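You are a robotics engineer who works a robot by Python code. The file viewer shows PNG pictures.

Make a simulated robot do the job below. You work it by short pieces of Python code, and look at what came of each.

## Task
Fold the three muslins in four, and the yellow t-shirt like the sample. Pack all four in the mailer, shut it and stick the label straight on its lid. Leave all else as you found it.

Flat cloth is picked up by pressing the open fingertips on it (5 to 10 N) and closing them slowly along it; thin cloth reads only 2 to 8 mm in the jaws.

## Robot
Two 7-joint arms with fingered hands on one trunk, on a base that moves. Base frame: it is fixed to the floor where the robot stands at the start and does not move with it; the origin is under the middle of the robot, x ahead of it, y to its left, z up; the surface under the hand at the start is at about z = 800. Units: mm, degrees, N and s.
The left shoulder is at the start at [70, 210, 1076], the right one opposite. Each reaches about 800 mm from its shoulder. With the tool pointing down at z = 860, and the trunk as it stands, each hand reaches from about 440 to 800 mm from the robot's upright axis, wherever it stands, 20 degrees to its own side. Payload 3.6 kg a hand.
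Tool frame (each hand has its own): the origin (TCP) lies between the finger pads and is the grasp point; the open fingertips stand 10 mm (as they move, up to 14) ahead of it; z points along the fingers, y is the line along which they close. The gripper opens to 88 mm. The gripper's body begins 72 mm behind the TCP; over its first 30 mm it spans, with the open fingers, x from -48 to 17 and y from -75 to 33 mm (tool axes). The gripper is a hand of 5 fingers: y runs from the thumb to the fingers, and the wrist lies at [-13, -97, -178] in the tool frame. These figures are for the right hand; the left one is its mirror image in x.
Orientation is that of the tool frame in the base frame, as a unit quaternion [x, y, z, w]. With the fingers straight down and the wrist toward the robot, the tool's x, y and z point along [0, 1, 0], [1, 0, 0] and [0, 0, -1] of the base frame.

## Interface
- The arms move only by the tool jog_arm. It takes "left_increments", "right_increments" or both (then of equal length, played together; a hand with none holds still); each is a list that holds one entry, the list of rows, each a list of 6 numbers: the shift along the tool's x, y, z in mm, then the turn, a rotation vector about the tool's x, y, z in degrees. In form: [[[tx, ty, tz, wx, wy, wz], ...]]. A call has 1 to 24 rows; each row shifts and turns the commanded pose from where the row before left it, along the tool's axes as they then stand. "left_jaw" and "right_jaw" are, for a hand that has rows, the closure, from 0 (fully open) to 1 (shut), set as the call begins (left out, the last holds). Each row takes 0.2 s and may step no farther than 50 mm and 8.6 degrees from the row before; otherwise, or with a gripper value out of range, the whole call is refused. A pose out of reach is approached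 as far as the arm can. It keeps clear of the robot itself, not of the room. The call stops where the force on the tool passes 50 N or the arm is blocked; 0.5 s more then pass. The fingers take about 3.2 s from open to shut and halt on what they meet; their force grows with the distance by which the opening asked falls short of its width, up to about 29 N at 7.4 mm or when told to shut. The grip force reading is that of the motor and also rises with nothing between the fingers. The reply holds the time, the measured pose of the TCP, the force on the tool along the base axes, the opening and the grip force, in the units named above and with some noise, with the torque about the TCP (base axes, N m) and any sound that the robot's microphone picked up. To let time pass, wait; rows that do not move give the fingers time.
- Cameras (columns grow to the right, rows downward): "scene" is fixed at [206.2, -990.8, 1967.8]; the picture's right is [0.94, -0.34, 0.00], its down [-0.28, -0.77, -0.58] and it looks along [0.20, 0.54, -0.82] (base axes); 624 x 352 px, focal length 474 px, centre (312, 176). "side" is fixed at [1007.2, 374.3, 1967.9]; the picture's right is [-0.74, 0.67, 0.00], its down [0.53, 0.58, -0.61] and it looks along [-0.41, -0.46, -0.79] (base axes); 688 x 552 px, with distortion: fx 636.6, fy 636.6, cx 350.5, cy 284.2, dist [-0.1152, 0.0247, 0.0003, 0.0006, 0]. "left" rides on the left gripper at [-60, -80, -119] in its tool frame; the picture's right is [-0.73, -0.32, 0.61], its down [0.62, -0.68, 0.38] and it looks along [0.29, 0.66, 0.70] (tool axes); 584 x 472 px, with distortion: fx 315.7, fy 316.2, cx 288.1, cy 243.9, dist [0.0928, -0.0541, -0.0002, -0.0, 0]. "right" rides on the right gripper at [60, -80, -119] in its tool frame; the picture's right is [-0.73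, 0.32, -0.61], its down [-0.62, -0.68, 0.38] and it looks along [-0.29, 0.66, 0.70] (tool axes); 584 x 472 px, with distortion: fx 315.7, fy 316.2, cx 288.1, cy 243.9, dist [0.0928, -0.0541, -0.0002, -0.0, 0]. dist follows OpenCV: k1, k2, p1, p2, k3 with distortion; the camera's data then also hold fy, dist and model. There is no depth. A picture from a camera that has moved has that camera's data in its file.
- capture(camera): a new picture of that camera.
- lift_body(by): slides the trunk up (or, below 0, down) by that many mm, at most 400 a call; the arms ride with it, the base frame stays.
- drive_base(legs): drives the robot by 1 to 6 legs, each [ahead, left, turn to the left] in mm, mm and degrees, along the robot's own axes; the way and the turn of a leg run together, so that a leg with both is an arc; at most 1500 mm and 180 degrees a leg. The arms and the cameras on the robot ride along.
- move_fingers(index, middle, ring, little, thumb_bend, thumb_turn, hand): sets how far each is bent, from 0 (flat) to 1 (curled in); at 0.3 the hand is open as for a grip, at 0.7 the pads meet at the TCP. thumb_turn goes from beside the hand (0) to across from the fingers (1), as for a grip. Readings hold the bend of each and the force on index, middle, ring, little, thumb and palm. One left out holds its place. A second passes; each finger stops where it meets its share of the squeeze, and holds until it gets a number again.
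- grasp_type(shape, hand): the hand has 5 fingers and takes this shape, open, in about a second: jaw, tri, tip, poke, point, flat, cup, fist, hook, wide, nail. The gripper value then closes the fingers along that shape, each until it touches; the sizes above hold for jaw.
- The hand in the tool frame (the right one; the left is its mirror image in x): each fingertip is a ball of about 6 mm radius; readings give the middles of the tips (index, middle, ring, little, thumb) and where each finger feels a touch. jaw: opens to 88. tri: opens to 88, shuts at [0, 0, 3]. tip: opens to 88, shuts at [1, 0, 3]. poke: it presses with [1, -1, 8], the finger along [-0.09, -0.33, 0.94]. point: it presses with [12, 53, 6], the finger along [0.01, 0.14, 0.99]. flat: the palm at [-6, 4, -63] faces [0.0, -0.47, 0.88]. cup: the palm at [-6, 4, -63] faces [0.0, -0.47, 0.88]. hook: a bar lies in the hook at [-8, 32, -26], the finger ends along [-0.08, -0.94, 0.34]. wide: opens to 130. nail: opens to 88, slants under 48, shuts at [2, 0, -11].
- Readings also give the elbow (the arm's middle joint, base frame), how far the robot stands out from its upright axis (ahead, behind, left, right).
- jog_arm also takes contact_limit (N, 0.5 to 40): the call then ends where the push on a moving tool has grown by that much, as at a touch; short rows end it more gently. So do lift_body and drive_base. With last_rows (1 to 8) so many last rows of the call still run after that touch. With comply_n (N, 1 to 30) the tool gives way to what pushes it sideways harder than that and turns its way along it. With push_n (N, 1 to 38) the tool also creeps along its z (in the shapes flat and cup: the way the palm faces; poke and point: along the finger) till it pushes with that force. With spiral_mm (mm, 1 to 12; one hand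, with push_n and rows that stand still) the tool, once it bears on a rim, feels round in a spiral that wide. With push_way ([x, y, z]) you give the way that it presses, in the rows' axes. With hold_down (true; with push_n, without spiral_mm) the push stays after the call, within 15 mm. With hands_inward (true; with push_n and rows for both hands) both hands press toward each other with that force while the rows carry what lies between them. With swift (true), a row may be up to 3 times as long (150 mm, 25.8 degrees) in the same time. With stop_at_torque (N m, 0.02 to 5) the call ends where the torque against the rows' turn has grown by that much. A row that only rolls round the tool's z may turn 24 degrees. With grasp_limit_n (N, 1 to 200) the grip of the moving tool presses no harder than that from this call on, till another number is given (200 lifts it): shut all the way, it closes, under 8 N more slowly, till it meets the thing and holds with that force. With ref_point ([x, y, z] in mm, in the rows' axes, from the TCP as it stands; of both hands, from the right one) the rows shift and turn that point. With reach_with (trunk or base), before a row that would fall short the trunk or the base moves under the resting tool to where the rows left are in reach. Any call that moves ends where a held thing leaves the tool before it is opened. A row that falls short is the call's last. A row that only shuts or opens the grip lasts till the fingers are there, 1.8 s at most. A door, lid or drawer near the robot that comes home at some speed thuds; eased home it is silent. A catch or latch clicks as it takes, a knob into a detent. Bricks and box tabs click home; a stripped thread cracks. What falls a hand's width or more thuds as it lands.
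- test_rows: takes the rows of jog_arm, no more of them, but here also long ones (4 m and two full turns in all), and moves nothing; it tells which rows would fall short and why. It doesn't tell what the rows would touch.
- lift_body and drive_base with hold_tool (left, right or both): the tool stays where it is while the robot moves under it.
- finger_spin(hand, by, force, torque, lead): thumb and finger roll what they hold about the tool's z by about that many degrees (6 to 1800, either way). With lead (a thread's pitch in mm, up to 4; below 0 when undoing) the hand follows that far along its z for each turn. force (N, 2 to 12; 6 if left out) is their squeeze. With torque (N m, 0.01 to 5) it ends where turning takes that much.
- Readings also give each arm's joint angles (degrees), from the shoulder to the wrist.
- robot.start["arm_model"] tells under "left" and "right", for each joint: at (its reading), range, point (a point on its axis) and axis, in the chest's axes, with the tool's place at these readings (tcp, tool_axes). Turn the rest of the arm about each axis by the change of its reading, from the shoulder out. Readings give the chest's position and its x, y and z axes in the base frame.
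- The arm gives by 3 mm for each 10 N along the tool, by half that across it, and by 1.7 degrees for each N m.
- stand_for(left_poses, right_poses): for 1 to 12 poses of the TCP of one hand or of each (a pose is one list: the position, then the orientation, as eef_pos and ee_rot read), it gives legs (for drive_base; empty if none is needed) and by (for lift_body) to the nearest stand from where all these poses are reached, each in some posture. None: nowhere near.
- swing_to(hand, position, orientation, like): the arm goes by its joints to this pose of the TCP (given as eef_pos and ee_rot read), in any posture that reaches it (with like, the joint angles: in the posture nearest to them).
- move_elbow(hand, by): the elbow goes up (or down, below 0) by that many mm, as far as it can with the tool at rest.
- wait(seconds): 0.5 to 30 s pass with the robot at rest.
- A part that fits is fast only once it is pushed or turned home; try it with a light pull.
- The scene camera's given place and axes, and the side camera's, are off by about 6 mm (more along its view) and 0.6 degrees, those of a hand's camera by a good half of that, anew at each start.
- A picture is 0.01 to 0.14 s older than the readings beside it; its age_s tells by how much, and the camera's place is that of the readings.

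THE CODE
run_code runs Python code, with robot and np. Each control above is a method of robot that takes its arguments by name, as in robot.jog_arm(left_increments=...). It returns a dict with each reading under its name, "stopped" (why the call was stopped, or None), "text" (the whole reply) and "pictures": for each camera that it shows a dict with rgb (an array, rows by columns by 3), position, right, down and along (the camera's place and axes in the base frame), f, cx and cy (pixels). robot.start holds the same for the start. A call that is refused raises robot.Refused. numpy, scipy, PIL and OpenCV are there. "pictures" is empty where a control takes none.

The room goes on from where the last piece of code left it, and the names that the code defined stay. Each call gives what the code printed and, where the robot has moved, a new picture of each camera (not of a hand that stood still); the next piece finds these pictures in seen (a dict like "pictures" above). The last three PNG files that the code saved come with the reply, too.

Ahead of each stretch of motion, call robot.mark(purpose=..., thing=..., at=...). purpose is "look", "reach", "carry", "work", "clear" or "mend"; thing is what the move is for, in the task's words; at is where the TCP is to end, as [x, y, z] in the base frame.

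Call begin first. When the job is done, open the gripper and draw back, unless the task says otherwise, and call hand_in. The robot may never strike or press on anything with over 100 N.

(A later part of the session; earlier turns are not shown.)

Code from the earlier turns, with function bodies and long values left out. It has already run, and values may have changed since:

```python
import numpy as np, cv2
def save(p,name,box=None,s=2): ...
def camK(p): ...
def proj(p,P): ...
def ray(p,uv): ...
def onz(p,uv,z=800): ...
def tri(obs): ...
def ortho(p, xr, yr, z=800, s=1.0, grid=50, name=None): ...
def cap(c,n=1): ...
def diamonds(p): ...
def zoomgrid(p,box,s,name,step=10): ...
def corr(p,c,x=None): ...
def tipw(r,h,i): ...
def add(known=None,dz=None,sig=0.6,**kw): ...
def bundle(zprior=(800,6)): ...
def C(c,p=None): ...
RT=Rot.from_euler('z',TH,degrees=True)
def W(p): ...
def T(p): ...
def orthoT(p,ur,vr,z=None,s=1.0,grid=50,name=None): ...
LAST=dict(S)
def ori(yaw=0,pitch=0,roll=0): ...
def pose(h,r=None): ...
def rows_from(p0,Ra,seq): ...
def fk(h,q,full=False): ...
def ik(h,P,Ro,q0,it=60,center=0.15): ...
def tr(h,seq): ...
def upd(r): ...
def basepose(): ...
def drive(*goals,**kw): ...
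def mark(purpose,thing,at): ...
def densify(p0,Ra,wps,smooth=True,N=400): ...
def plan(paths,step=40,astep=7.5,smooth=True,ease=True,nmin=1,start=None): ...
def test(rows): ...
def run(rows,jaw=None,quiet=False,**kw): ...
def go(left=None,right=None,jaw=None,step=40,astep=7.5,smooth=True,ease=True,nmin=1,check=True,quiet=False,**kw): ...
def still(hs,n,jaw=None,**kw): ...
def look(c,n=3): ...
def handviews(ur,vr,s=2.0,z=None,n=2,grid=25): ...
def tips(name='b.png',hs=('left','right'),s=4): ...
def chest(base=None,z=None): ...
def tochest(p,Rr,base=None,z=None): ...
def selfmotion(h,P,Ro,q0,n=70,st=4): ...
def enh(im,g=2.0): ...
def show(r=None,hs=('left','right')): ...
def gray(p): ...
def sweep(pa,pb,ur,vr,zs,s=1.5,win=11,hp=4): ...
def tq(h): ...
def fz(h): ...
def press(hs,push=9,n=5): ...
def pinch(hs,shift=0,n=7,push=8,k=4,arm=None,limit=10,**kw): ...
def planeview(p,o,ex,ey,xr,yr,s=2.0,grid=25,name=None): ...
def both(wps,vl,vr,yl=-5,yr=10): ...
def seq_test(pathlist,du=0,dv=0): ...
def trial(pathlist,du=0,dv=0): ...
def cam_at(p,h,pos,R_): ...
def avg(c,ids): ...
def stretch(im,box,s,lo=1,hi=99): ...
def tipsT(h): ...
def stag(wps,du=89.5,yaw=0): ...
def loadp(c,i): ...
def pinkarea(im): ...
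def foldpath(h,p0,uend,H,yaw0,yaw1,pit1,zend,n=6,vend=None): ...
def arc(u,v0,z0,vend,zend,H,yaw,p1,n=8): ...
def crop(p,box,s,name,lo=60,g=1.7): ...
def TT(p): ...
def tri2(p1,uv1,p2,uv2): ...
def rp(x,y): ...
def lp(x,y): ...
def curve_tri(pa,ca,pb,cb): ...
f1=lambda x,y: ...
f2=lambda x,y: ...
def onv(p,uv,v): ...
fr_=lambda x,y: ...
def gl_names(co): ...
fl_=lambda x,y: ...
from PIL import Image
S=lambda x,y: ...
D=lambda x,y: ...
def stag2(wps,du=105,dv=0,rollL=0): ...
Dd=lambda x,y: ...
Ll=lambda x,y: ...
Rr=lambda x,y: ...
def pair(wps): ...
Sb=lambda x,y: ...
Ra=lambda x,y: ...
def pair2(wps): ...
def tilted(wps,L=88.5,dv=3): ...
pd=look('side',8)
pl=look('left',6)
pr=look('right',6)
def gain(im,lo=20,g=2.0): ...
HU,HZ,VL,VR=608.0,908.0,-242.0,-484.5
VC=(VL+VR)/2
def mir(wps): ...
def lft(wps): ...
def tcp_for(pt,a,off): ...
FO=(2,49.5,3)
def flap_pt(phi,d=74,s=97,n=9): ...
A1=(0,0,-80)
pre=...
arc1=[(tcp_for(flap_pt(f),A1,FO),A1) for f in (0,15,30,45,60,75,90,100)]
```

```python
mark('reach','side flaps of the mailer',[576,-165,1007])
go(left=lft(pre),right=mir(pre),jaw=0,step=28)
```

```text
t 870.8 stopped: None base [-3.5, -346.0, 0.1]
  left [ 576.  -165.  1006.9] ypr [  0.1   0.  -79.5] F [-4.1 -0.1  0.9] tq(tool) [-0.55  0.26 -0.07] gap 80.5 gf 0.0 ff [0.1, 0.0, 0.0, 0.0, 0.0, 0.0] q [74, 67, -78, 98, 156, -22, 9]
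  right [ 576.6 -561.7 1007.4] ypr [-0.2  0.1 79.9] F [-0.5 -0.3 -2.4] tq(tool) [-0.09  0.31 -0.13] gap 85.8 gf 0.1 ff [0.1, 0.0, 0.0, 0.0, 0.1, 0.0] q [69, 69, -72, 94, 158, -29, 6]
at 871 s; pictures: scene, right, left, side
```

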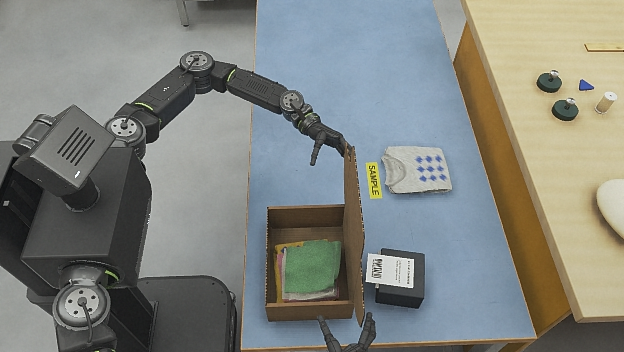

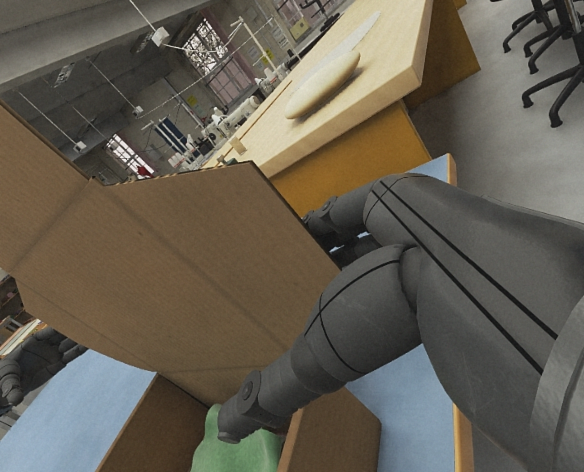

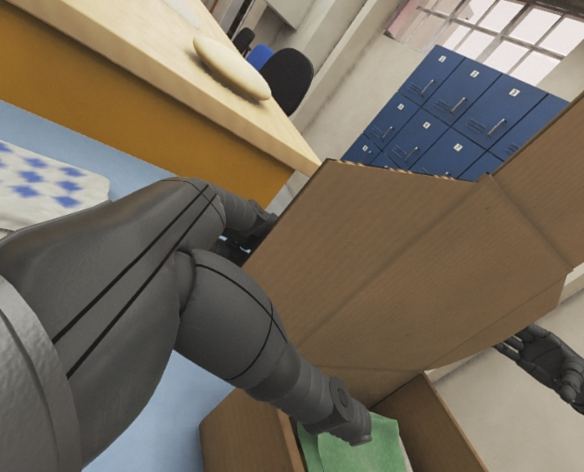

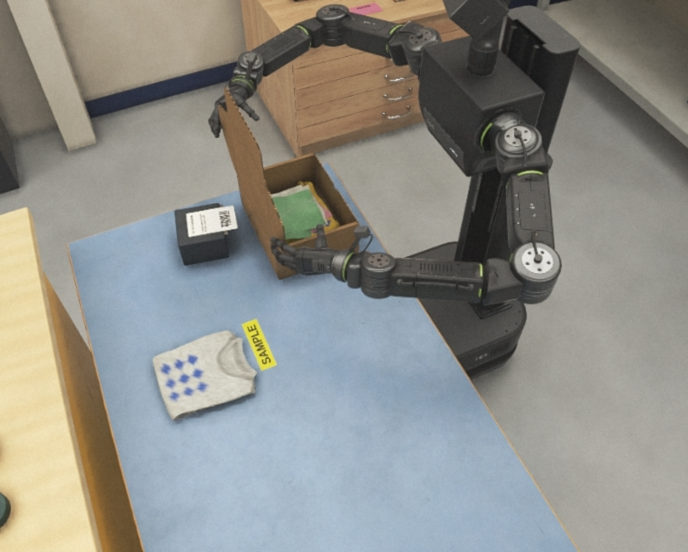

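```python
mark('work','side flaps of the mailer',[513,-181,1007])
go(left=lft(arc1[:4]),step=12)
ps=look('scene',3); crop(ps,(250,125,440,345),4.5,'a.png',lo=20,g=1.5)
```

```text
t 873.3 stopped: None base [-3.5, -346.0, 0.1]
  left [ 513.1 -180.6 1007.7] ypr [  0.   -0.2 -80.1] F [-3.6  0.7  0.4] tq(tool) [-0.49  0.22 -0.05] gap 79.8 gf 0.1 ff [0.4, 0.0, 0.1, 0.0, 0.1, 0.1] q [61, 75, -66, 115, 144, -16, 20]
at 874 s; pictures: scene, left, side, a.png
```

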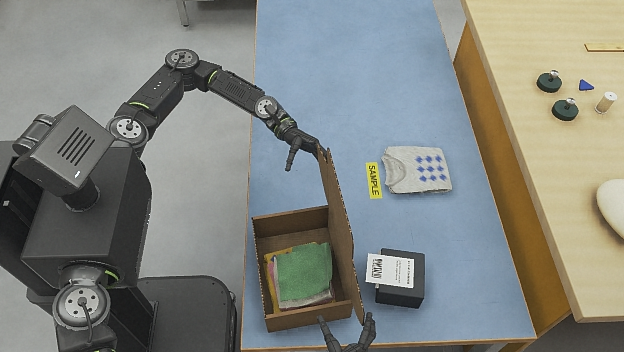

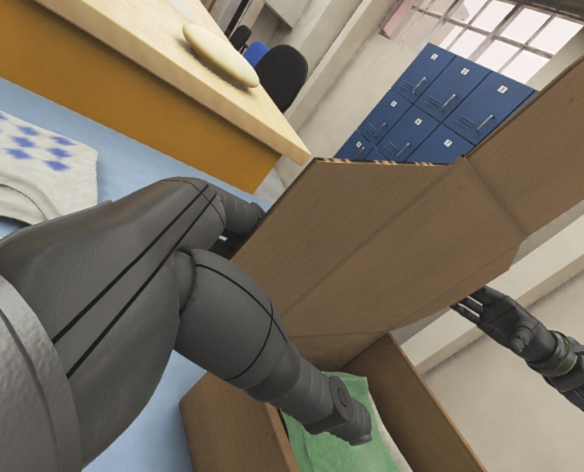

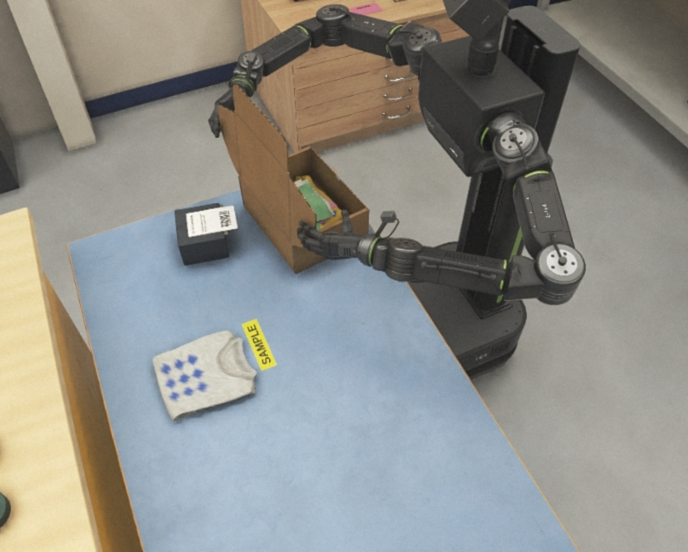

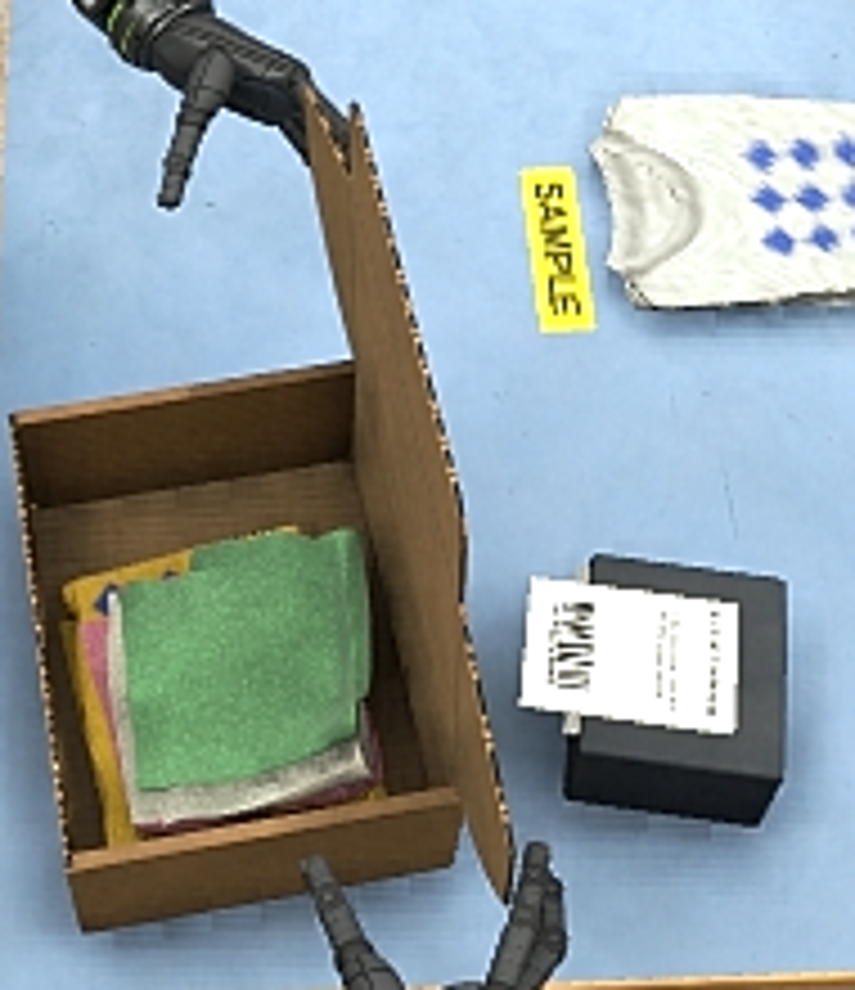

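```python
pl=look('left',4); pr=look('right',4); ps=look('scene',6); pd=look('side',6)
Sx=lambda x,y:(250+x/4.5-0.39,125+y/4.5-0.39)
for n,q in [('FL',(12,413)),('FR',(68,868)),('BR',(458,787)),('BL',(352,362))]: print(n,TT(onz(ps,Sx(*q),908)).round(1))
save(pl,'a.png',(200,100,584,420),3); save(pr,'b.png',(0,80,384,420),3)
crop(pd,(200,70,380,290),5,'c.png',lo=20,g=1.6)
```

```text
FL [[ 369.1 -259.1  908. ]]
FR [[ 405.6 -521.9  908. ]]
BR [[ 603.4 -487.9  908. ]]
BL [[ 564.2 -232.6  908. ]]
at 877 s; pictures: a.png, b.png, c.png
```

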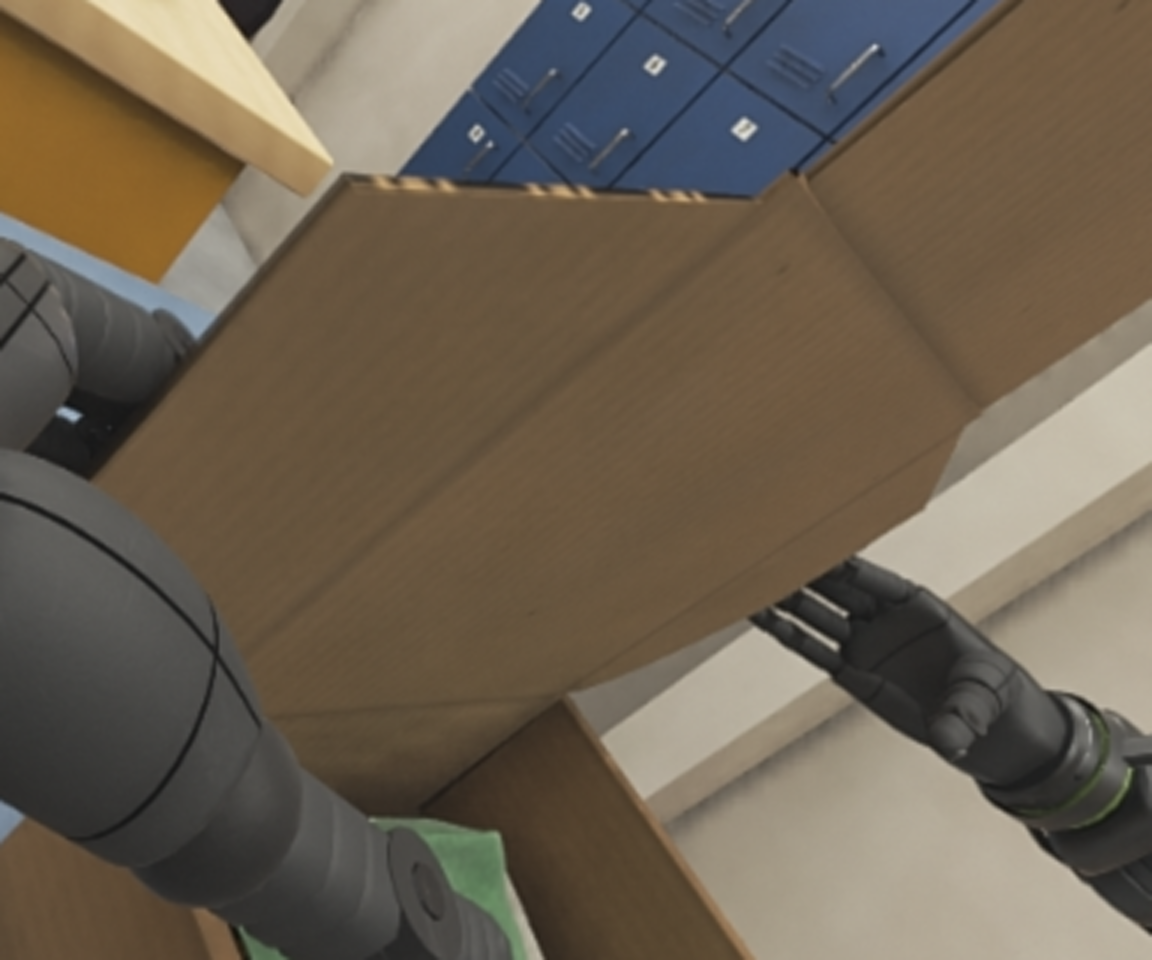

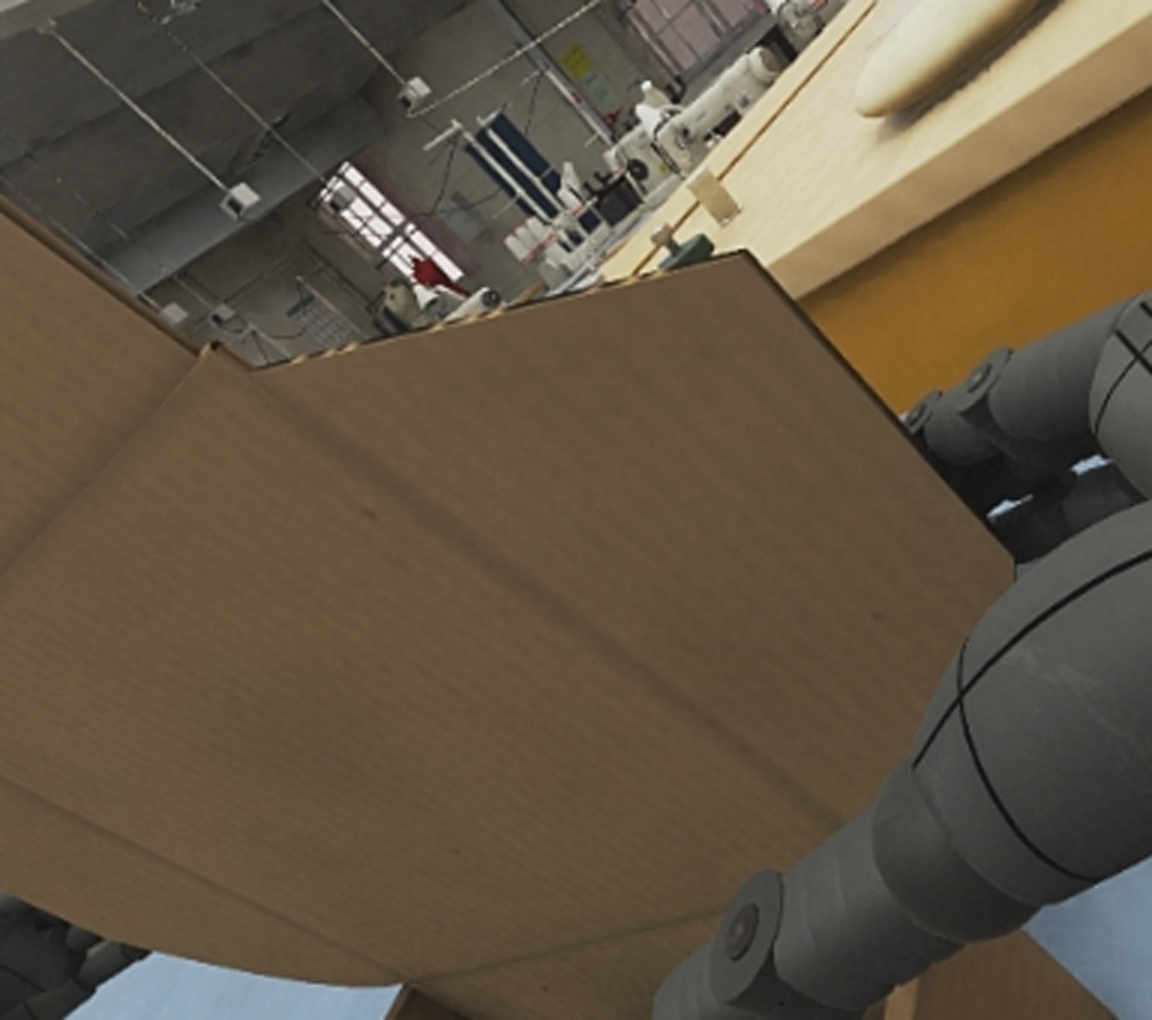

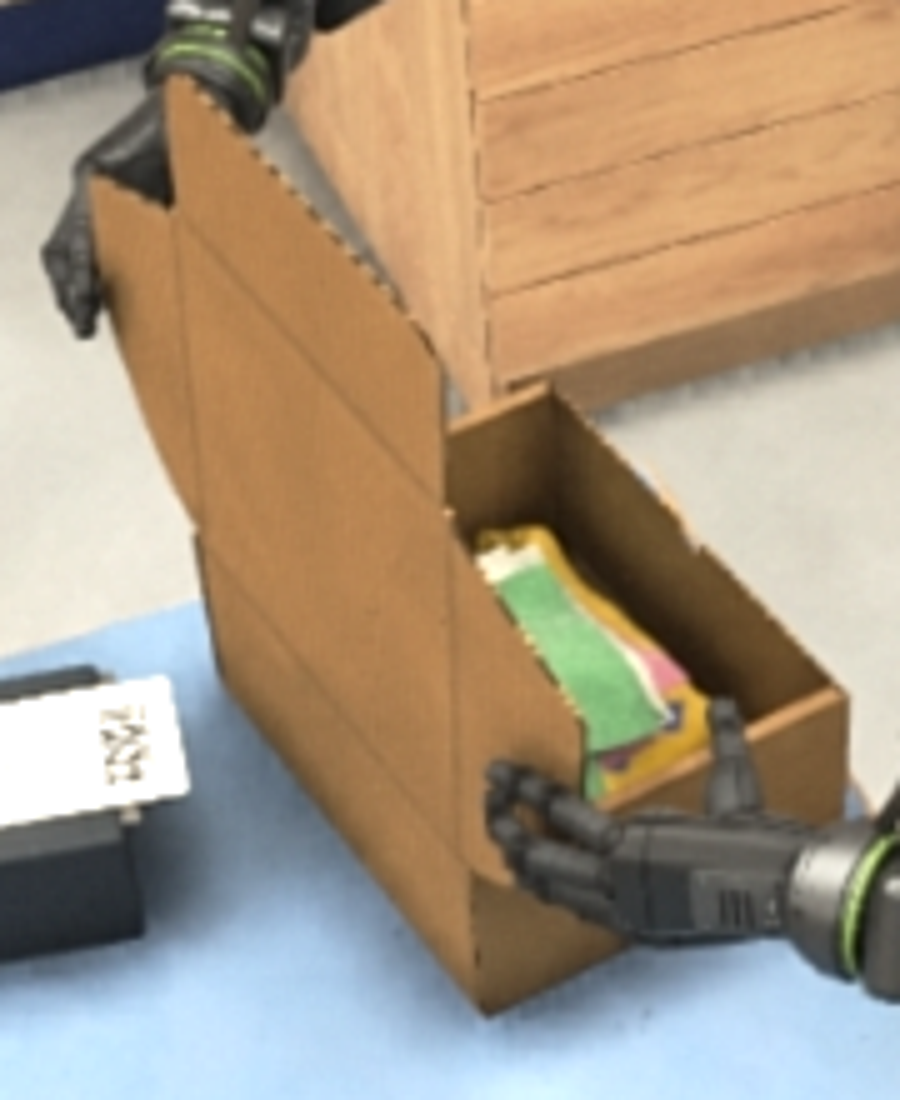

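```python
La=lambda x,y:(200+x/3-0.33,100+y/3-0.33); Rb=lambda x,y:(x/3-0.33,80+y/3-0.33); Dc=lambda x,y:(200+x/5-0.4,70+y/5-0.4)
print('Lflap corner',tri2(pl,La(345,176),pd,Dc(583,712)),tri2(pl,La(345,176),ps,Sx(305,82)))
print('Rflap corner',tri2(pr,Rb(745,252),pd,Dc(90,177)),tri2(pr,Rb(745,252),pl,La(925,510)))
print('Rflap lower corner',TT(onz(pr,Rb(1013,560),1000)))
print('lid TL',tri2(pl,La(795,175),pd,Dc(447,512)))
print('lid TR',tri2(pr,Rb(212,345),pl,La(982,410)),tri2(pr,Rb(212,345),pd,Dc(172,210)))
print('hinge R',tri2(pl,La(565,693),pd,Dc(197,533)),'hinge L',tri2(pr,Rb(405,985),pd,Dc(470,865)))
print('tuck R',tri2(pd,Dc(165,80),ps,Sx(467,540)),'tuck L',tri2(pd,Dc(440,355),ps,Sx(355,103)))
print('spot',tri2(pl,La(532,611),pr,Rb(456,851)))
print('FL',tri2(pd,Dc(847,690),ps,Sx(12,413)),'FR',tri2(pd,Dc(545,380),ps,Sx(68,868)))
show()
```

```text
Lflap corner (array([ 537.7, -151.8, 1068.5]), 4.2) (array([ 539.4, -151.7, 1066.5]), 1.1)
Rflap corner (array([ 609.8, -574.6, 1061.8]), 0.3) (array([ 607.6, -576.6, 1065.2]), 6.0)
Rflap lower corner [[ 598.6 -585.1 1000. ]]
lid TL (array([ 555.9, -243.6, 1107.3]), 1.4)
lid TR (array([ 592.4, -480.3, 1105.4]), 7.0) (array([ 593.9, -480.3, 1102.3]), 1.8)
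hinge R (array([ 605.1, -488.4,  909.7]), 2.9) hinge L (array([ 562.1, -237. ,  904.2]), 0.1)
tuck R (array([ 589.4, -479.6, 1169.6]), 0.5) tuck L (array([ 553.6, -254. , 1176.8]), 6.3)
spot (array([ 579.7, -363. ,  968.3]), 5.8)
FL (array([ 367.6, -260.1,  910.8]), 3.8) FR (array([ 407.2, -522.6,  908.7]), 3.3)
t 873.3 stopped: None base [-3.5, -346.0, 0.1]
  left [ 513.1 -180.6 1007.7] ypr [  0.   -0.2 -80.1] F [-3.6  0.7  0.4] tq(tool) [-0.49  0.22 -0.05] gap 79.8 gf 0.1 ff [0.4, 0.0, 0.1, 0.0, 0.1, 0.1] q [61, 75, -66, 115, 144, -16, 20]
  right [ 576.6 -561.6 1007.5] ypr [-0.2  0.1 79.9] F [-0.4 -0.7 -2.3] tq(tool) [-0.06  0.29 -0.14] gap 85.8 gf 0.1 ff [0.1, 0.0, 0.0, 0.0, 0.1, 0.0] q [69, 69, -72, 94, 158, -29, 6]
at 877 s; pictures: none, as the robot has not moved
```

```python
from scipy.spatial.transform import Rotation as Rot
import cv2
HW=121.25
def lidframe(B):
    u,v,psi,th=B[:4]; Rz=Rot.from_euler('z',psi,degrees=True); t=np.radians(th)
    return np.array([u,v,HZ]),Rz.apply([0,1,0]),Rz.apply([-np.sin(t),0,np.cos(t)]),Rz.apply([np.cos(t),0,np.sin(t)])
def flapframe(B,side,phi):
    o,ex,es,en=lidframe(B); p=np.radians(phi); ex=ex*side
    return o+ex*HW, np.cos(p)*ex-np.sin(p)*en, es, np.cos(p)*en+np.sin(p)*ex
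def flap_pose(B,side,phi,beta=20,sig=0,d=62,s=148,back=0,dn=0):
    o,ed,es,m=flapframe(B,side,phi); b=np.radians(beta)
    z=-(np.cos(b)*es+np.sin(b)*ed); y=m; g=np.radians(sig)
    z2=np.cos(g)*z+np.sin(g)*y; y2=np.cos(g)*y-np.sin(g)*z
    Rm=Rot.from_matrix(np.c_[np.cross(y2,z2),y2,z2])
    return (o+d*ed+s*es-3*z2-back*z+dn*m,Rm)
def both_flaps(states,**kw):
    return {h:[flap_pose(B,sd,ph[i],sig=sg,**kw) for B,ph,sg in states] for i,(h,sd) in enumerate((('left',1),('right',-1)))}
DUST=[(0,0),(17,4),(42,22),(67,54),(89,89),(94,100),(94,156),(2,190)]
def wire(B,phL,phR,tk):
    o,ex,es,en=lidframe(B); L=[]
    L.append([o+ex*HW,o+ex*HW+196.5*es,o-ex*HW+196.5*es,o-ex*HW,o+ex*HW])
    for sd,ph in ((1,phL),(-1,phR)):
        f,ed,_,m=flapframe(B,sd,ph); L.append([f+d*ed+s*es for d,s in DUST])
    k=np.radians(tk); et=np.cos(k)*es-np.sin(k)*en; t0=o+196.5*es
    L.append([t0+118*ex,t0+115*ex+TL*et,t0-115*ex+TL*et,t0-118*ex])
    eu=Rot.from_euler('z',B[2],degrees=True).apply([1,0,0]); up=np.array([0,0,1.])
    c=[o+ex*133,o+ex*133-201.5*eu,o-ex*133-201.5*eu,o-ex*133]
    L.append(c)
    for q in c: L.append([q,q-106*up])
    return L
TL=72
def overlay(p,st,name,box=None,s=3,lo=15,g=1.6):
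    im=gain(p['rgb'],lo,g); H,Wd=im.shape[:2]
    if box is None: box=(0,0,Wd,H)
    im=np.array(Image.fromarray(im).crop(box).resize((int((box[2]-box[0])*s),int((box[3]-box[1])*s)),Image.BICUBIC))
    for poly in wire(*st):
        pts=np.concatenate([np.linspace(a,b,12) for a,b in zip(poly[:-1],poly[1:])])
        uv,dep=proj(p,RT.apply(pts)); uv=(np.asarray(uv)-box[:2]+0.5)*s
        for i in range(len(uv)-1):
            if dep[i]>20 and dep[i+1]>20 and np.abs(uv[i]).max()<4000 and np.linalg.norm(uv[i]-uv[i+1])<200:
                cv2.line(im,tuple(np.int32(uv[i])),tuple(np.int32(uv[i+1])),(0,255,255),1)
    Image.fromarray(im).save(name)
print(np.round(W((500,100,800)),1),np.round(RT.apply((500,100,800)),1))
B0=(584.5,-362,8.4,2.7)
try:
    overlay(pd,(B0,3.7,0,0),'a.png',(200,70,380,290),4.5); overlay(pl,(B0,3.7,0,0),'b.png',(200,100,584,420),2.6); overlay(pr,(B0,3.7,0,0),'c.png',(0,80,384,420),2.6)
except Exception as e: print('overlay',e)
```

```text
[506.8 -56.  800. ] [506.8 -56.  800. ]
overlay too many values to unpack (expected 2)
at 877 s; pictures: none, as the robot has not moved
```

```python
q=proj(pd,RT.apply(np.array([[500,-300,900.],[510,-300,900]]))); print(type(q),len(q),q)
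def overlay(p,st,name,box=None,s=3,lo=15,g=1.6):
    im=gain(p['rgb'],lo,g); H,Wd=im.shape[:2]
    if box is None: box=(0,0,Wd,H)
    im=np.array(Image.fromarray(im).crop(box).resize((int((box[2]-box[0])*s),int((box[3]-box[1])*s)),Image.BICUBIC))
    for poly in wire(*st):
        pts=RT.apply(np.concatenate([np.linspace(a,b,12) for a,b in zip(poly[:-1],poly[1:])]))
        rel=pts-np.array(p['position']); dep=rel@np.array(p['along']); ok=dep>0.55*np.linalg.norm(rel,axis=1)
        uv=(np.asarray(proj(p,pts))-box[:2]+0.5)*s
        for i in range(len(uv)-1):
            if ok[i] and ok[i+1]: cv2.line(im,tuple(int(a) for a in uv[i]),tuple(int(a) for a in uv[i+1]),(0,255,255),1)
    Image.fromarray(im).save(name)
overlay(pd,(B0,3.7,0,0),'a.png',(200,70,380,290),4.5); overlay(pl,(B0,3.7,0,0),'b.png',(200,100,584,420),2.6); overlay(pr,(B0,3.7,0,0),'c.png',(0,80,384,420),2.6)
```

```text
<class 'numpy.ndarray'> 2 [[308.79763626 216.72695168]
 [304.77846608 218.02752794]]
at 877 s; pictures: a.png, b.png, c.png
```

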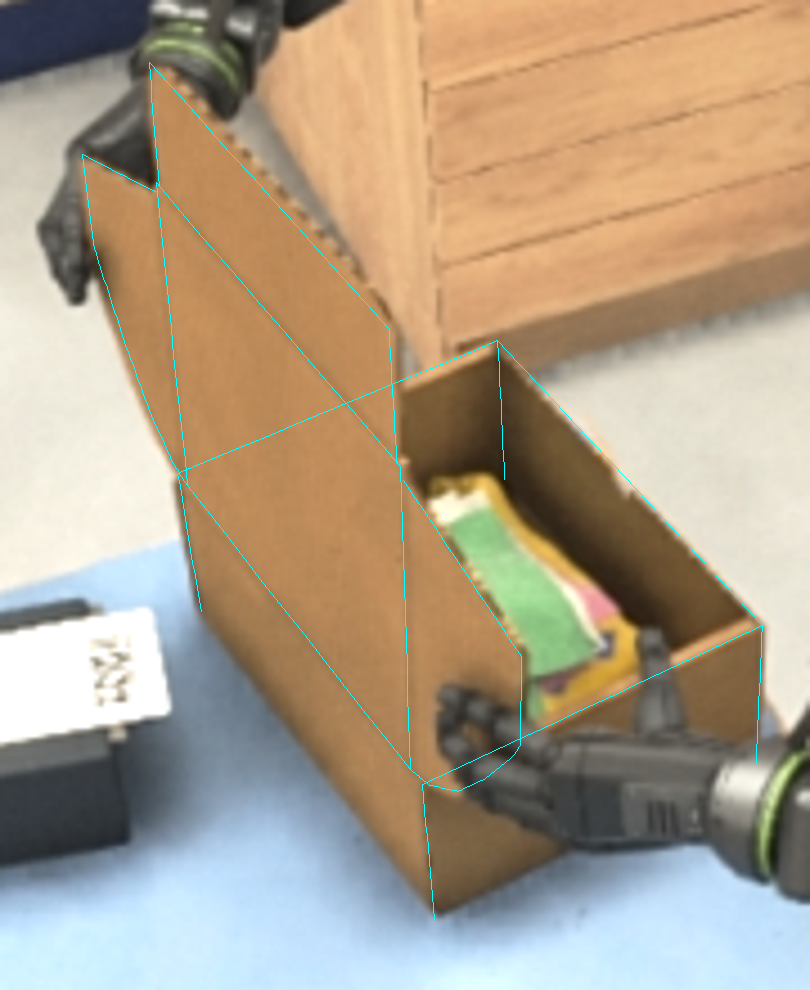

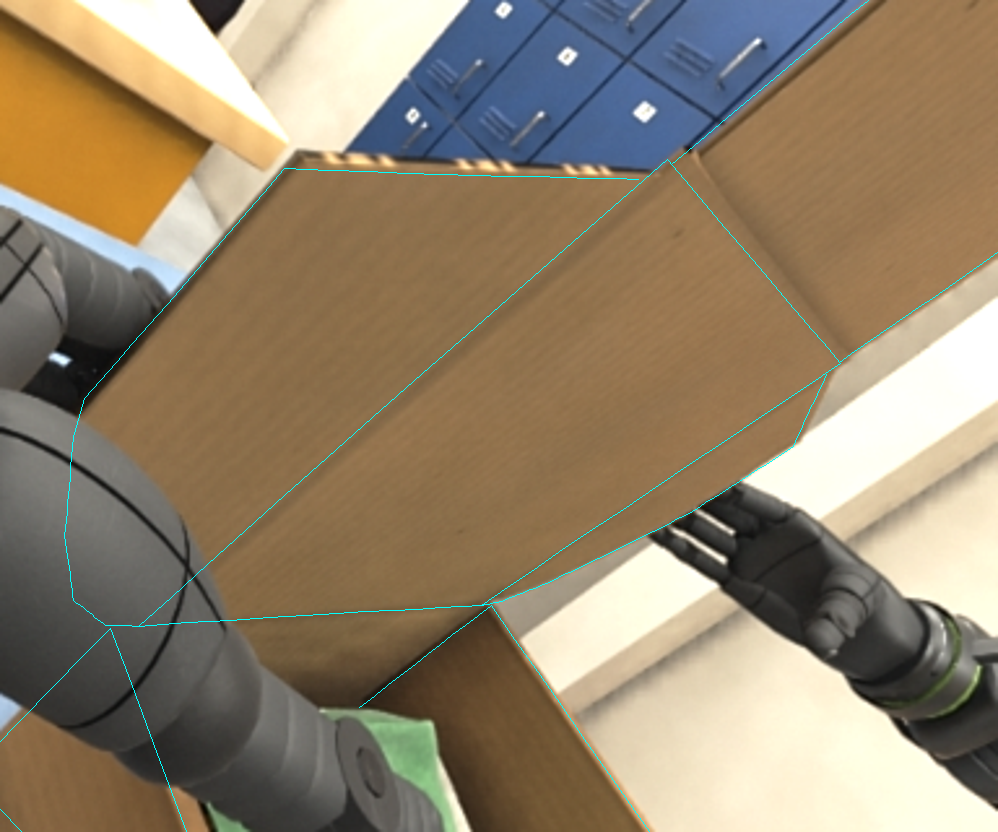

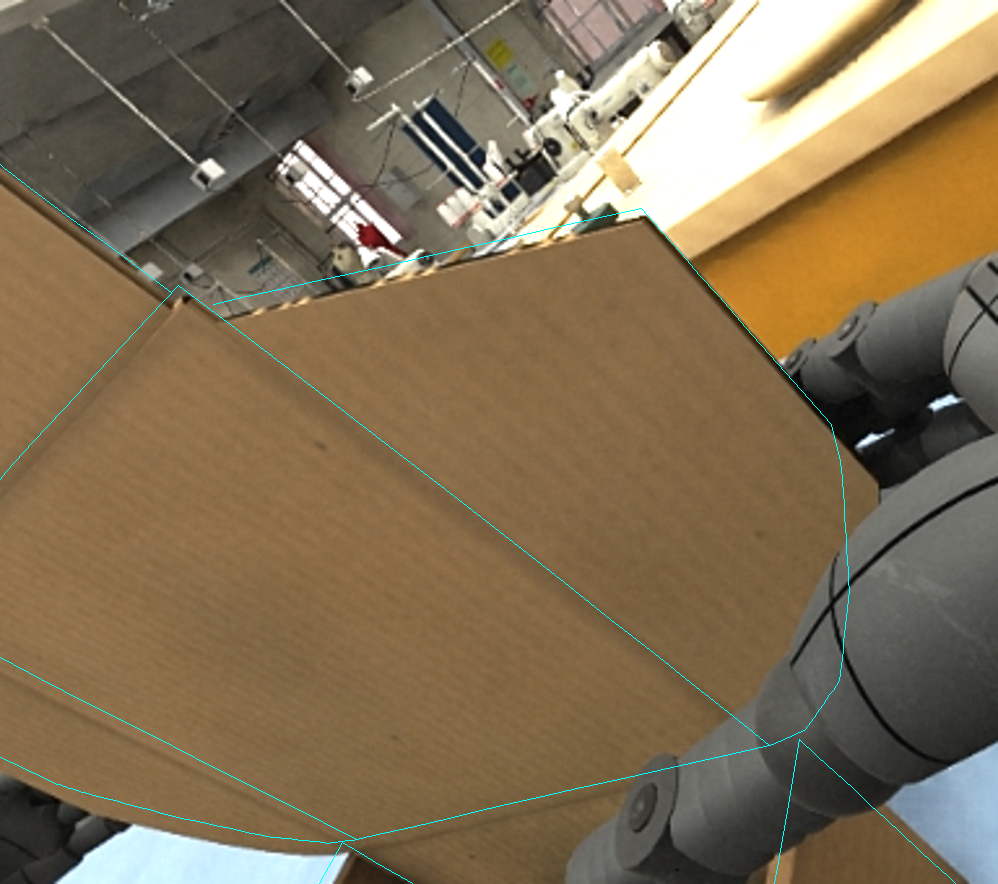

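```python
import io,contextlib
BN=lambda th:(606,-350,0,th)
def seq(sgm):
    return [(B0,(3.7,0),0),((598,-355,3,1),(15,15),sgm*0.1),(BN(0),(30,30),sgm*0.3),(BN(0),(50,50),sgm*0.6),(BN(0),(75,75),sgm*0.9),(BN(0),(98,98),sgm),(BN(20),(97,97),sgm),(BN(35),(95,95),sgm),(BN(48),(93,93),sgm)]
for beta,sg in [(20,-18),(35,-18),(35,-28),(20,-28)]:
    print('---',beta,sg)
    S=seq(sg)
    buf=io.StringIO()
    with contextlib.redirect_stdout(buf): trial([both_flaps(S[:1],beta=beta),both_flaps(S[1:6],beta=beta),both_flaps(S[6:],beta=beta)])
    print('\n'.join(l[:420] for l in buf.getvalue().splitlines() if 'fingertips' not in l))
```

```text
--- 20 -18
left hand would fall short: row 7, 8, 9 (row 7: joint 3, 7 at its end (1 is at the shoulder); short by 21.0 mm and 7.0 degrees; the last pose is in reach with the trunk moved by -100.0 mm; with reach_with the robot looks for a place from which the rows are in reach)
right hand would fall short: row 7, 8, 9 (row 7: joint 3, 7 at its end (1 is at the shoulder); short by 20.0 mm and 7.0 degrees; the last pose is in reach with the trunk moved by 50.0 mm; with reach_with the robot looks for a place from which the rows are in reach)
--- 35 -18
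left hand would fall short: row 7, 8, 9 (row 7: joint 3, 7 at its end (1 is at the shoulder); short by 53.0 mm and 18.0 degrees; another posture of the arm reaches the last pose; with reach_with the robot looks for a place from which the rows are in reach)
right hand would fall short: row 7, 8, 9 (row 7: joint 3, 7 at its end (1 is at the shoulder); short by 53.0 mm and 18.0 degrees; another posture of the arm reaches the last pose; with reach_with the robot looks for a place from which the rows are in reach)
--- 35 -28
left hand would fall short: row 7, 8, 9 (row 7: joint 6, 7 at its end (1 is at the shoulder); short by 57.0 mm and 20.0 degrees; the last pose is in reach with the trunk moved by 50.0 mm; with reach_with the robot looks for a place from which the rows are in reach)
right hand would fall short: row 7, 8, 9 (row 7: joint 6, 7 at its end (1 is at the shoulder); short by 57.0 mm and 20.0 degrees; the last pose is in reach with the trunk moved by 50.0 mm; with reach_with the robot looks for a place from which the rows are in reach)
--- 20 -28
left hand would fall short: row 7, 8, 9 (row 7: joint 3, 7 at its end (1 is at the shoulder); short by 20.0 mm and 7.0 degrees; the last pose is in reach with the trunk moved by 100.0 mm; with reach_with the robot looks for a place from which the rows are in reach)
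right hand would fall short: row 7, 8, 9 (row 7: joint 3, 7 at its end (1 is at the shoulder); short by 20.0 mm and 7.0 degrees; the last pose is in reach with the trunk moved by 100.0 mm; with reach_with the robot looks for a place from which the rows are in reach)
at 877 s; pictures: scene, side
```

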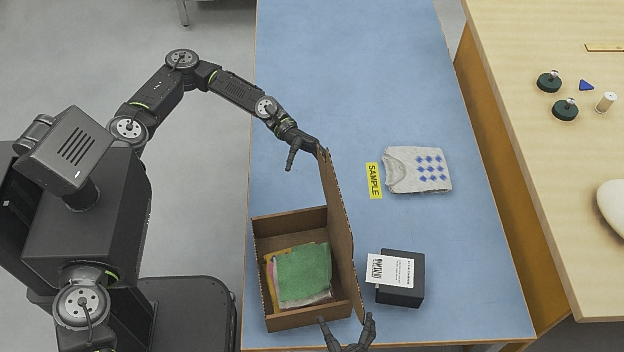

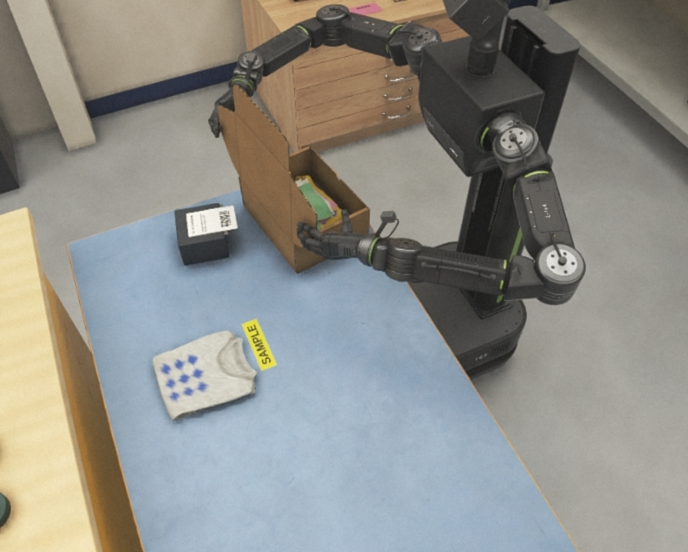

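```python
def shifted(P,d): return {h:[(np.array(p)+d,r) for p,r in P[h]] for h in P}
def qtrial(paths,d=(0,0,0),n=330):
    buf=io.StringIO()
    with contextlib.redirect_stdout(buf): trial([shifted(P,np.array(d,float)) for P in paths])
    return '\n'.join(l[:n] for l in buf.getvalue().splitlines() if 'fingertips' not in l)
for beta,sg in [(0,-18),(10,-18),(20,-18)]:
    S=seq(sg); paths=[both_flaps(S[:1],beta=beta),both_flaps(S[1:6],beta=beta),both_flaps(S[6:],beta=beta)]
    for d in [(0,0,0),(0,0,100),(0,0,200),(60,0,100),(-60,0,100),(0,0,-100)]:
        print(beta,sg,d,'|',qtrial(paths,d,150).replace('\n',' || '))
print(LAST['trunk travel left (down, up)'])
```

```text
0 -18 (0, 0, 0) | left hand would fall short: row 6, 8, 9 (row 6: joint 3, 6 at its end (1 is at the shoulder); short by 25.0 mm and 23.0 degrees; another posture of th || right hand would fall short: row 6, 8, 9 (row 6: joint 3, 6 at its end (1 is at the shoulder); short by 25.0 mm and 23.0 degrees; another posture of t
0 -18 (0, 0, 100) | left hand would fall short: row 4, 5, 6, 7, 9 (row 4: joint 3, 6 at its end (1 is at the shoulder); short by 3.0 mm and 4.0 degrees; another posture o || right hand would fall short: row 4, 5, 6, 7, 9 (row 4: joint 3, 6 at its end (1 is at the shoulder); short by 3.0 mm and 4.0 degrees; another posture 
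0 -18 (0, 0, 200) | left hand would fall short: row 3, 4, 5, 6, 7, 9 (row 3: joint 3, 6 at its end (1 is at the shoulder); short by 3.0 mm and 6.0 degrees; another postur || right hand would fall short: row 3, 4, 5, 6, 7, 9 (row 3: joint 3, 6 at its end (1 is at the shoulder); short by 6.0 mm and 7.0 degrees; another postu
0 -18 (60, 0, 100) | left hand would fall short: row 4, 5, 6, 7, 9 (row 4: joint 3, 6 at its end (1 is at the shoulder); short by 10.0 mm and 11.0 degrees; another posture || right hand would fall short: row 4, 5, 6, 7, 9 (row 4: joint 3, 6 at its end (1 is at the shoulder); short by 10.0 mm and 11.0 degrees; another postur
0 -18 (-60, 0, 100) | left hand would fall short: row 5, 6, 7, 8, 9 (row 5: joint 3, 6 at its end (1 is at the shoulder); short by 26.0 mm and 26.0 degrees; another posture || right hand would fall short: row 5, 6, 7, 8, 9 (row 5: joint 3, 6 at its end (1 is at the shoulder); short by 26.0 mm and 26.0 degrees; the last pose 
0 -18 (0, 0, -100) | left hand would fall short: row 8, 9 (row 8: joint 3, 7 at its end (1 is at the shoulder); short by 45.0 mm and 16.0 degrees; another posture of the a || right hand would fall short: row 8, 9 (row 8: joint 3, 7 at its end (1 is at the shoulder); short by 45.0 mm and 16.0 degrees; another posture of the 
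10 -18 (0, 0, 0) | left hand would fall short: row 8, 9 (row 8: joint 3, 7 at its end (1 is at the shoulder); short by 42.0 mm and 15.0 degrees; another posture of the a || right hand would fall short: row 8, 9 (row 8: joint 3, 7 at its end (1 is at the shoulder); short by 42.0 mm and 15.0 degrees; another posture of the 
10 -18 (0, 0, 100) | left hand would fall short: row 5, 6, 7, 8, 9 (row 5: joint 3, 6 at its end (1 is at the shoulder); short by 3.0 mm and 3.0 degrees; another posture o || right hand would fall short: row 5, 6, 7, 8, 9 (row 5: joint 3, 6 at its end (1 is at the shoulder); short by 3.0 mm and 3.0 degrees; another posture 
10 -18 (0, 0, 200) | left hand would fall short: row 4, 5, 6, 7, 9 (row 4: joint 3, 6 at its end (1 is at the shoulder); short by 13.0 mm and 13.0 degrees; another posture || right hand would fall short: row 4, 5, 6, 7, 9 (row 4: joint 3, 6 at its end (1 is at the shoulder); short by 14.0 mm and 14.0 degrees; another postur
10 -18 (60, 0, 100) | left hand would fall short: row 5, 6, 7, 8, 9 (row 5: joint 3, 6 at its end (1 is at the shoulder); short by 15.0 mm and 14.0 degrees; another posture || right hand would fall short: row 5, 6, 7, 8, 9 (row 5: joint 3, 6 at its end (1 is at the shoulder); short by 15.0 mm and 14.0 degrees; another postur
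10 -18 (-60, 0, 100) | left hand would fall short: row 6, 8, 9 (row 6: joint 3, 6 at its end (1 is at the shoulder); short by 20.0 mm and 19.0 degrees; the last pose is in r || right hand would fall short: row 6, 8, 9 (row 6: joint 3, 6 at its end (1 is at the shoulder); short by 24.0 mm and 22.0 degrees; the last pose is in 
10 -18 (0, 0, -100) | left hand would fall short: row 7, 8, 9 (row 7: joint 3, 7 at its end (1 is at the shoulder); short by 24.0 mm and 9.0 degrees; the last pose is in re || right hand would fall short: row 7, 8, 9 (row 7: joint 3, 7 at its end (1 is at the shoulder); short by 23.0 mm and 9.0 degrees; the last pose is in r
20 -18 (0, 0, 0) | left hand would fall short: row 7, 8, 9 (row 7: joint 3, 7 at its end (1 is at the shoulder); short by 21.0 mm and 7.0 degrees; the last pose is in re || right hand would fall short: row 7, 8, 9 (row 7: joint 3, 7 at its end (1 is at the shoulder); short by 20.0 mm and 7.0 degrees; the last pose is in r
20 -18 (0, 0, 100) | left hand would fall short: row 8, 9 (row 8: joint 1, 7 at its end (1 is at the shoulder); short by 38.0 mm and 14.0 degrees; another posture of the a || right hand would fall short: row 8, 9 (row 8: joint 1, 7 at its end (1 is at the shoulder); short by 37.0 mm and 13.0 degrees; the last pose is in rea
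20 -18 (0, 0, 200) | left hand would fall short: row 5, 6, 7, 8, 9 (row 5: joint 3, 6 at its end (1 is at the shoulder); short by 13.0 mm and 11.0 degrees; another posture || right hand would fall short: row 5, 6, 7, 8, 9 (row 5: joint 3, 6 at its end (1 is at the shoulder); short by 13.0 mm and 12.0 degrees; another postur
20 -18 (60, 0, 100) | left hand would fall short: row 6, 8, 9 (row 6: joint 3, 6 at its end (1 is at the shoulder); short by 9.0 mm and 8.0 degrees; another posture of the  || right hand would fall short: row 6, 8, 9 (row 6: joint 3, 6 at its end (1 is at the shoulder); short by 9.0 mm and 8.0 degrees; another posture of the
20 -18 (-60, 0, 100) | left hand would fall short: row 7, 8, 9 (row 7: joint 1, 7 at its end (1 is at the shoulder); short by 9.0 mm and 3.0 degrees; the last pose is in rea || right hand would fall short: row 7, 8, 9 (row 7: joint 1, 7 at its end (1 is at the shoulder); short by 8.0 mm and 3.0 degrees; the last pose is in re
20 -18 (0, 0, -100) | left hand would fall short: row 7, 8, 9 (row 7: joint 3, 7 at its end (1 is at the shoulder); short by 45.0 mm and 15.0 degrees; another posture of th || right hand would fall short: row 7, 8, 9 (row 7: joint 3, 7 at its end (1 is at the shoulder); short by 45.0 mm and 15.0 degrees; another posture of t
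[-612.0, 328.0]
at 877 s; pictures: scene, side
```

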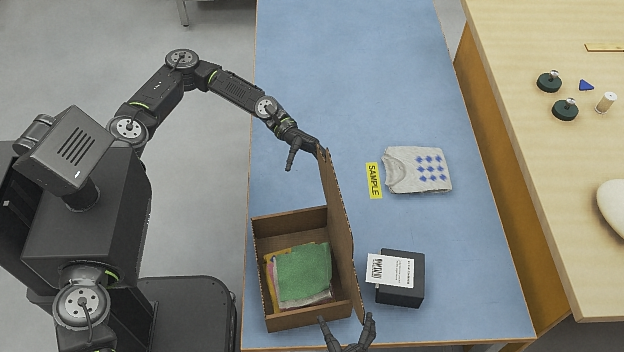

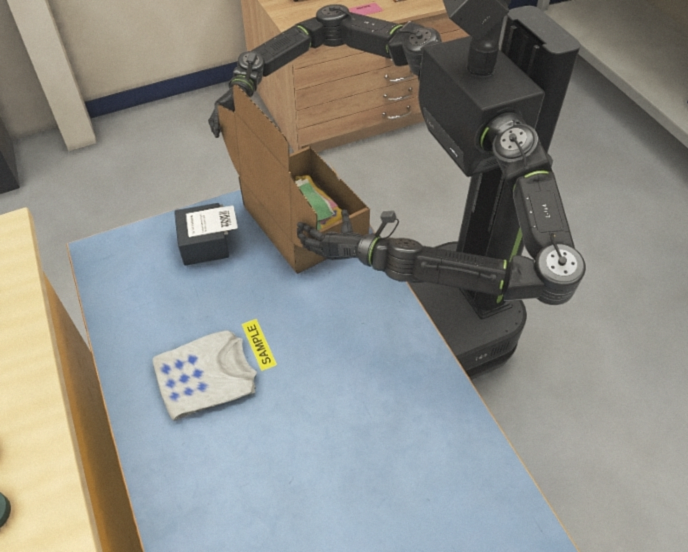

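```python
def flap_pose2(B,side,phi,lag=0,**kw):
    p,r=flap_pose(B,side,phi,**kw); c=p+3*r.apply([0,0,1])
    es=lidframe(B)[2]; r2=Rot.from_rotvec(-side*np.radians(lag)*es)*r
    return (c-3*r2.apply([0,0,1]),r2)
def both2(states,**kw):
    return {h:[flap_pose2(B,sd,ph[i],lag=lg,sig=sg,**kw) for B,ph,sg,lg in states] for i,(h,sd) in enumerate((('left',1),('right',-1)))}
S1=[(B0,(3.7,0),0,0)]
S2=[((598,-355,3,1),(15,15),0,0),(BN(0),(30,30),-3,0),(BN(0),(50,50),-8,0),(BN(0),(75,75),-14,8),(BN(0),(98,98),-20,22)]
S3=[(BN(0),(112,112),-24,33),(BN(0),(125,125),-28,44)]
for beta in (25,35):
    print(beta,qtrial([both2(S1,beta=beta),both2(S2,beta=beta),both2(S3,beta=beta)]))
print([(np.round(p).tolist(),np.round(r.apply([0,1,0]),2).tolist()) for p,r in both2(S1+S2+S3,beta=30)['left']])
print({k:[ (j['range']) for j in v['joints']] if isinstance(v,dict) and 'joints' in v else None for k,v in robot.start['arm_model'].items()})
```

```text
25 every row is in reach
35 every row is in reach
[([546.0, -181.0, 1058.0], [0.98, 0.21, 0.05]), ([569.0, -174.0, 1058.0], [0.95, 0.31, 0.02]), ([574.0, -174.0, 1059.0], [0.88, 0.48, -0.05]), ([558.0, -188.0, 1059.0], [0.69, 0.71, -0.12]), ([545.0, -211.0, 1059.0], [0.49, 0.85, -0.21]), ([543.0, -236.0, 1058.0], [0.39, 0.87, -0.3]), ([547.0, -251.0, 1058.0], [0.37, 0.86, -0.35]), ([554.0, -263.0, 1058.0], [0.37, 0.84, -0.41])]
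{'left': None, 'right': None}
at 877 s; pictures: scene, side
```

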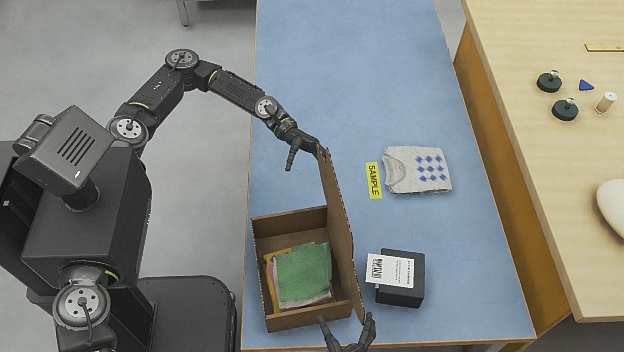

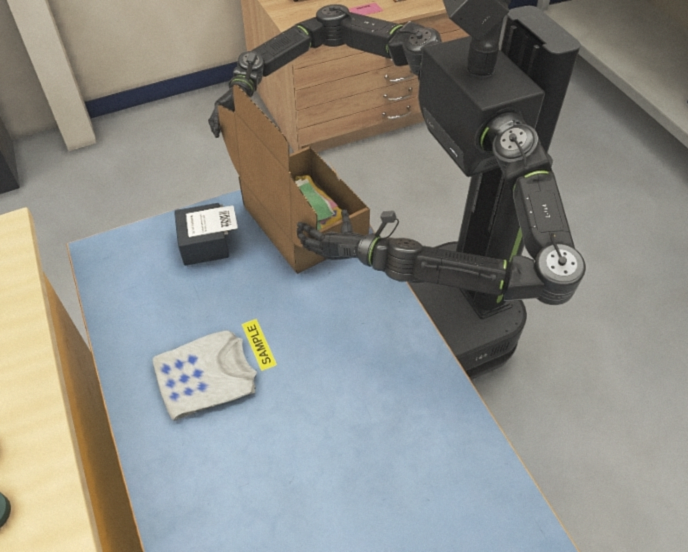

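```python
B0r=(585,-362,8.0,1.0)
G=both2([(B0r,(1,0),0,0)],beta=30)
mid=both2([(B0r,(1,0),0,0)],beta=58,d=68,s=125,dn=-12)
mark('reach','side flaps of the mailer',G['left'][0][0])
go(left=mid['left']+G['left'],right=mid['right']+G['right'],jaw=0.5,step=14,astep=6)
pl=look('left',2); pr=look('right',2); pd=look('side',3)
overlay(pd,(B0r,1,0,0),'a.png',(180,20,400,290),3.6); overlay(pl,(B0r,1,0,0),'b.png',(150,130,584,472),2.3); overlay(pr,(B0r,1,0,0),'c.png',(0,130,434,472),2.3)
```

```text
t 879.8 stopped: None base [-3.5, -346.0, 0.1]
  left [ 555.4 -179.8 1058.6] ypr [  8.9   0.9 -30.2] F [-1.5  0.7  0.6] tq(tool) [-0.12  0.01 -0.  ] gap 43.8 gf 0.1 ff [0.1, 0.0, 0.0, 0.1, 0.1, 0.0] q [110, 58, -90, 110, 82, -61, 76]
  right [ 608.8 -545.6 1058.1] ypr [ 7.9  0.8 30.1] F [-0.5  1.2 -1.5] tq(tool) [-0.18 -0.02  0.04] gap 43.8 gf 0.1 ff [0.0, 0.1, 0.0, 0.0, 0.0, 0.0] q [102, 53, -84, 84, 104, -59, 33]
at 880 s; pictures: scene, right, left, side, a.png, b.png, c.png
```

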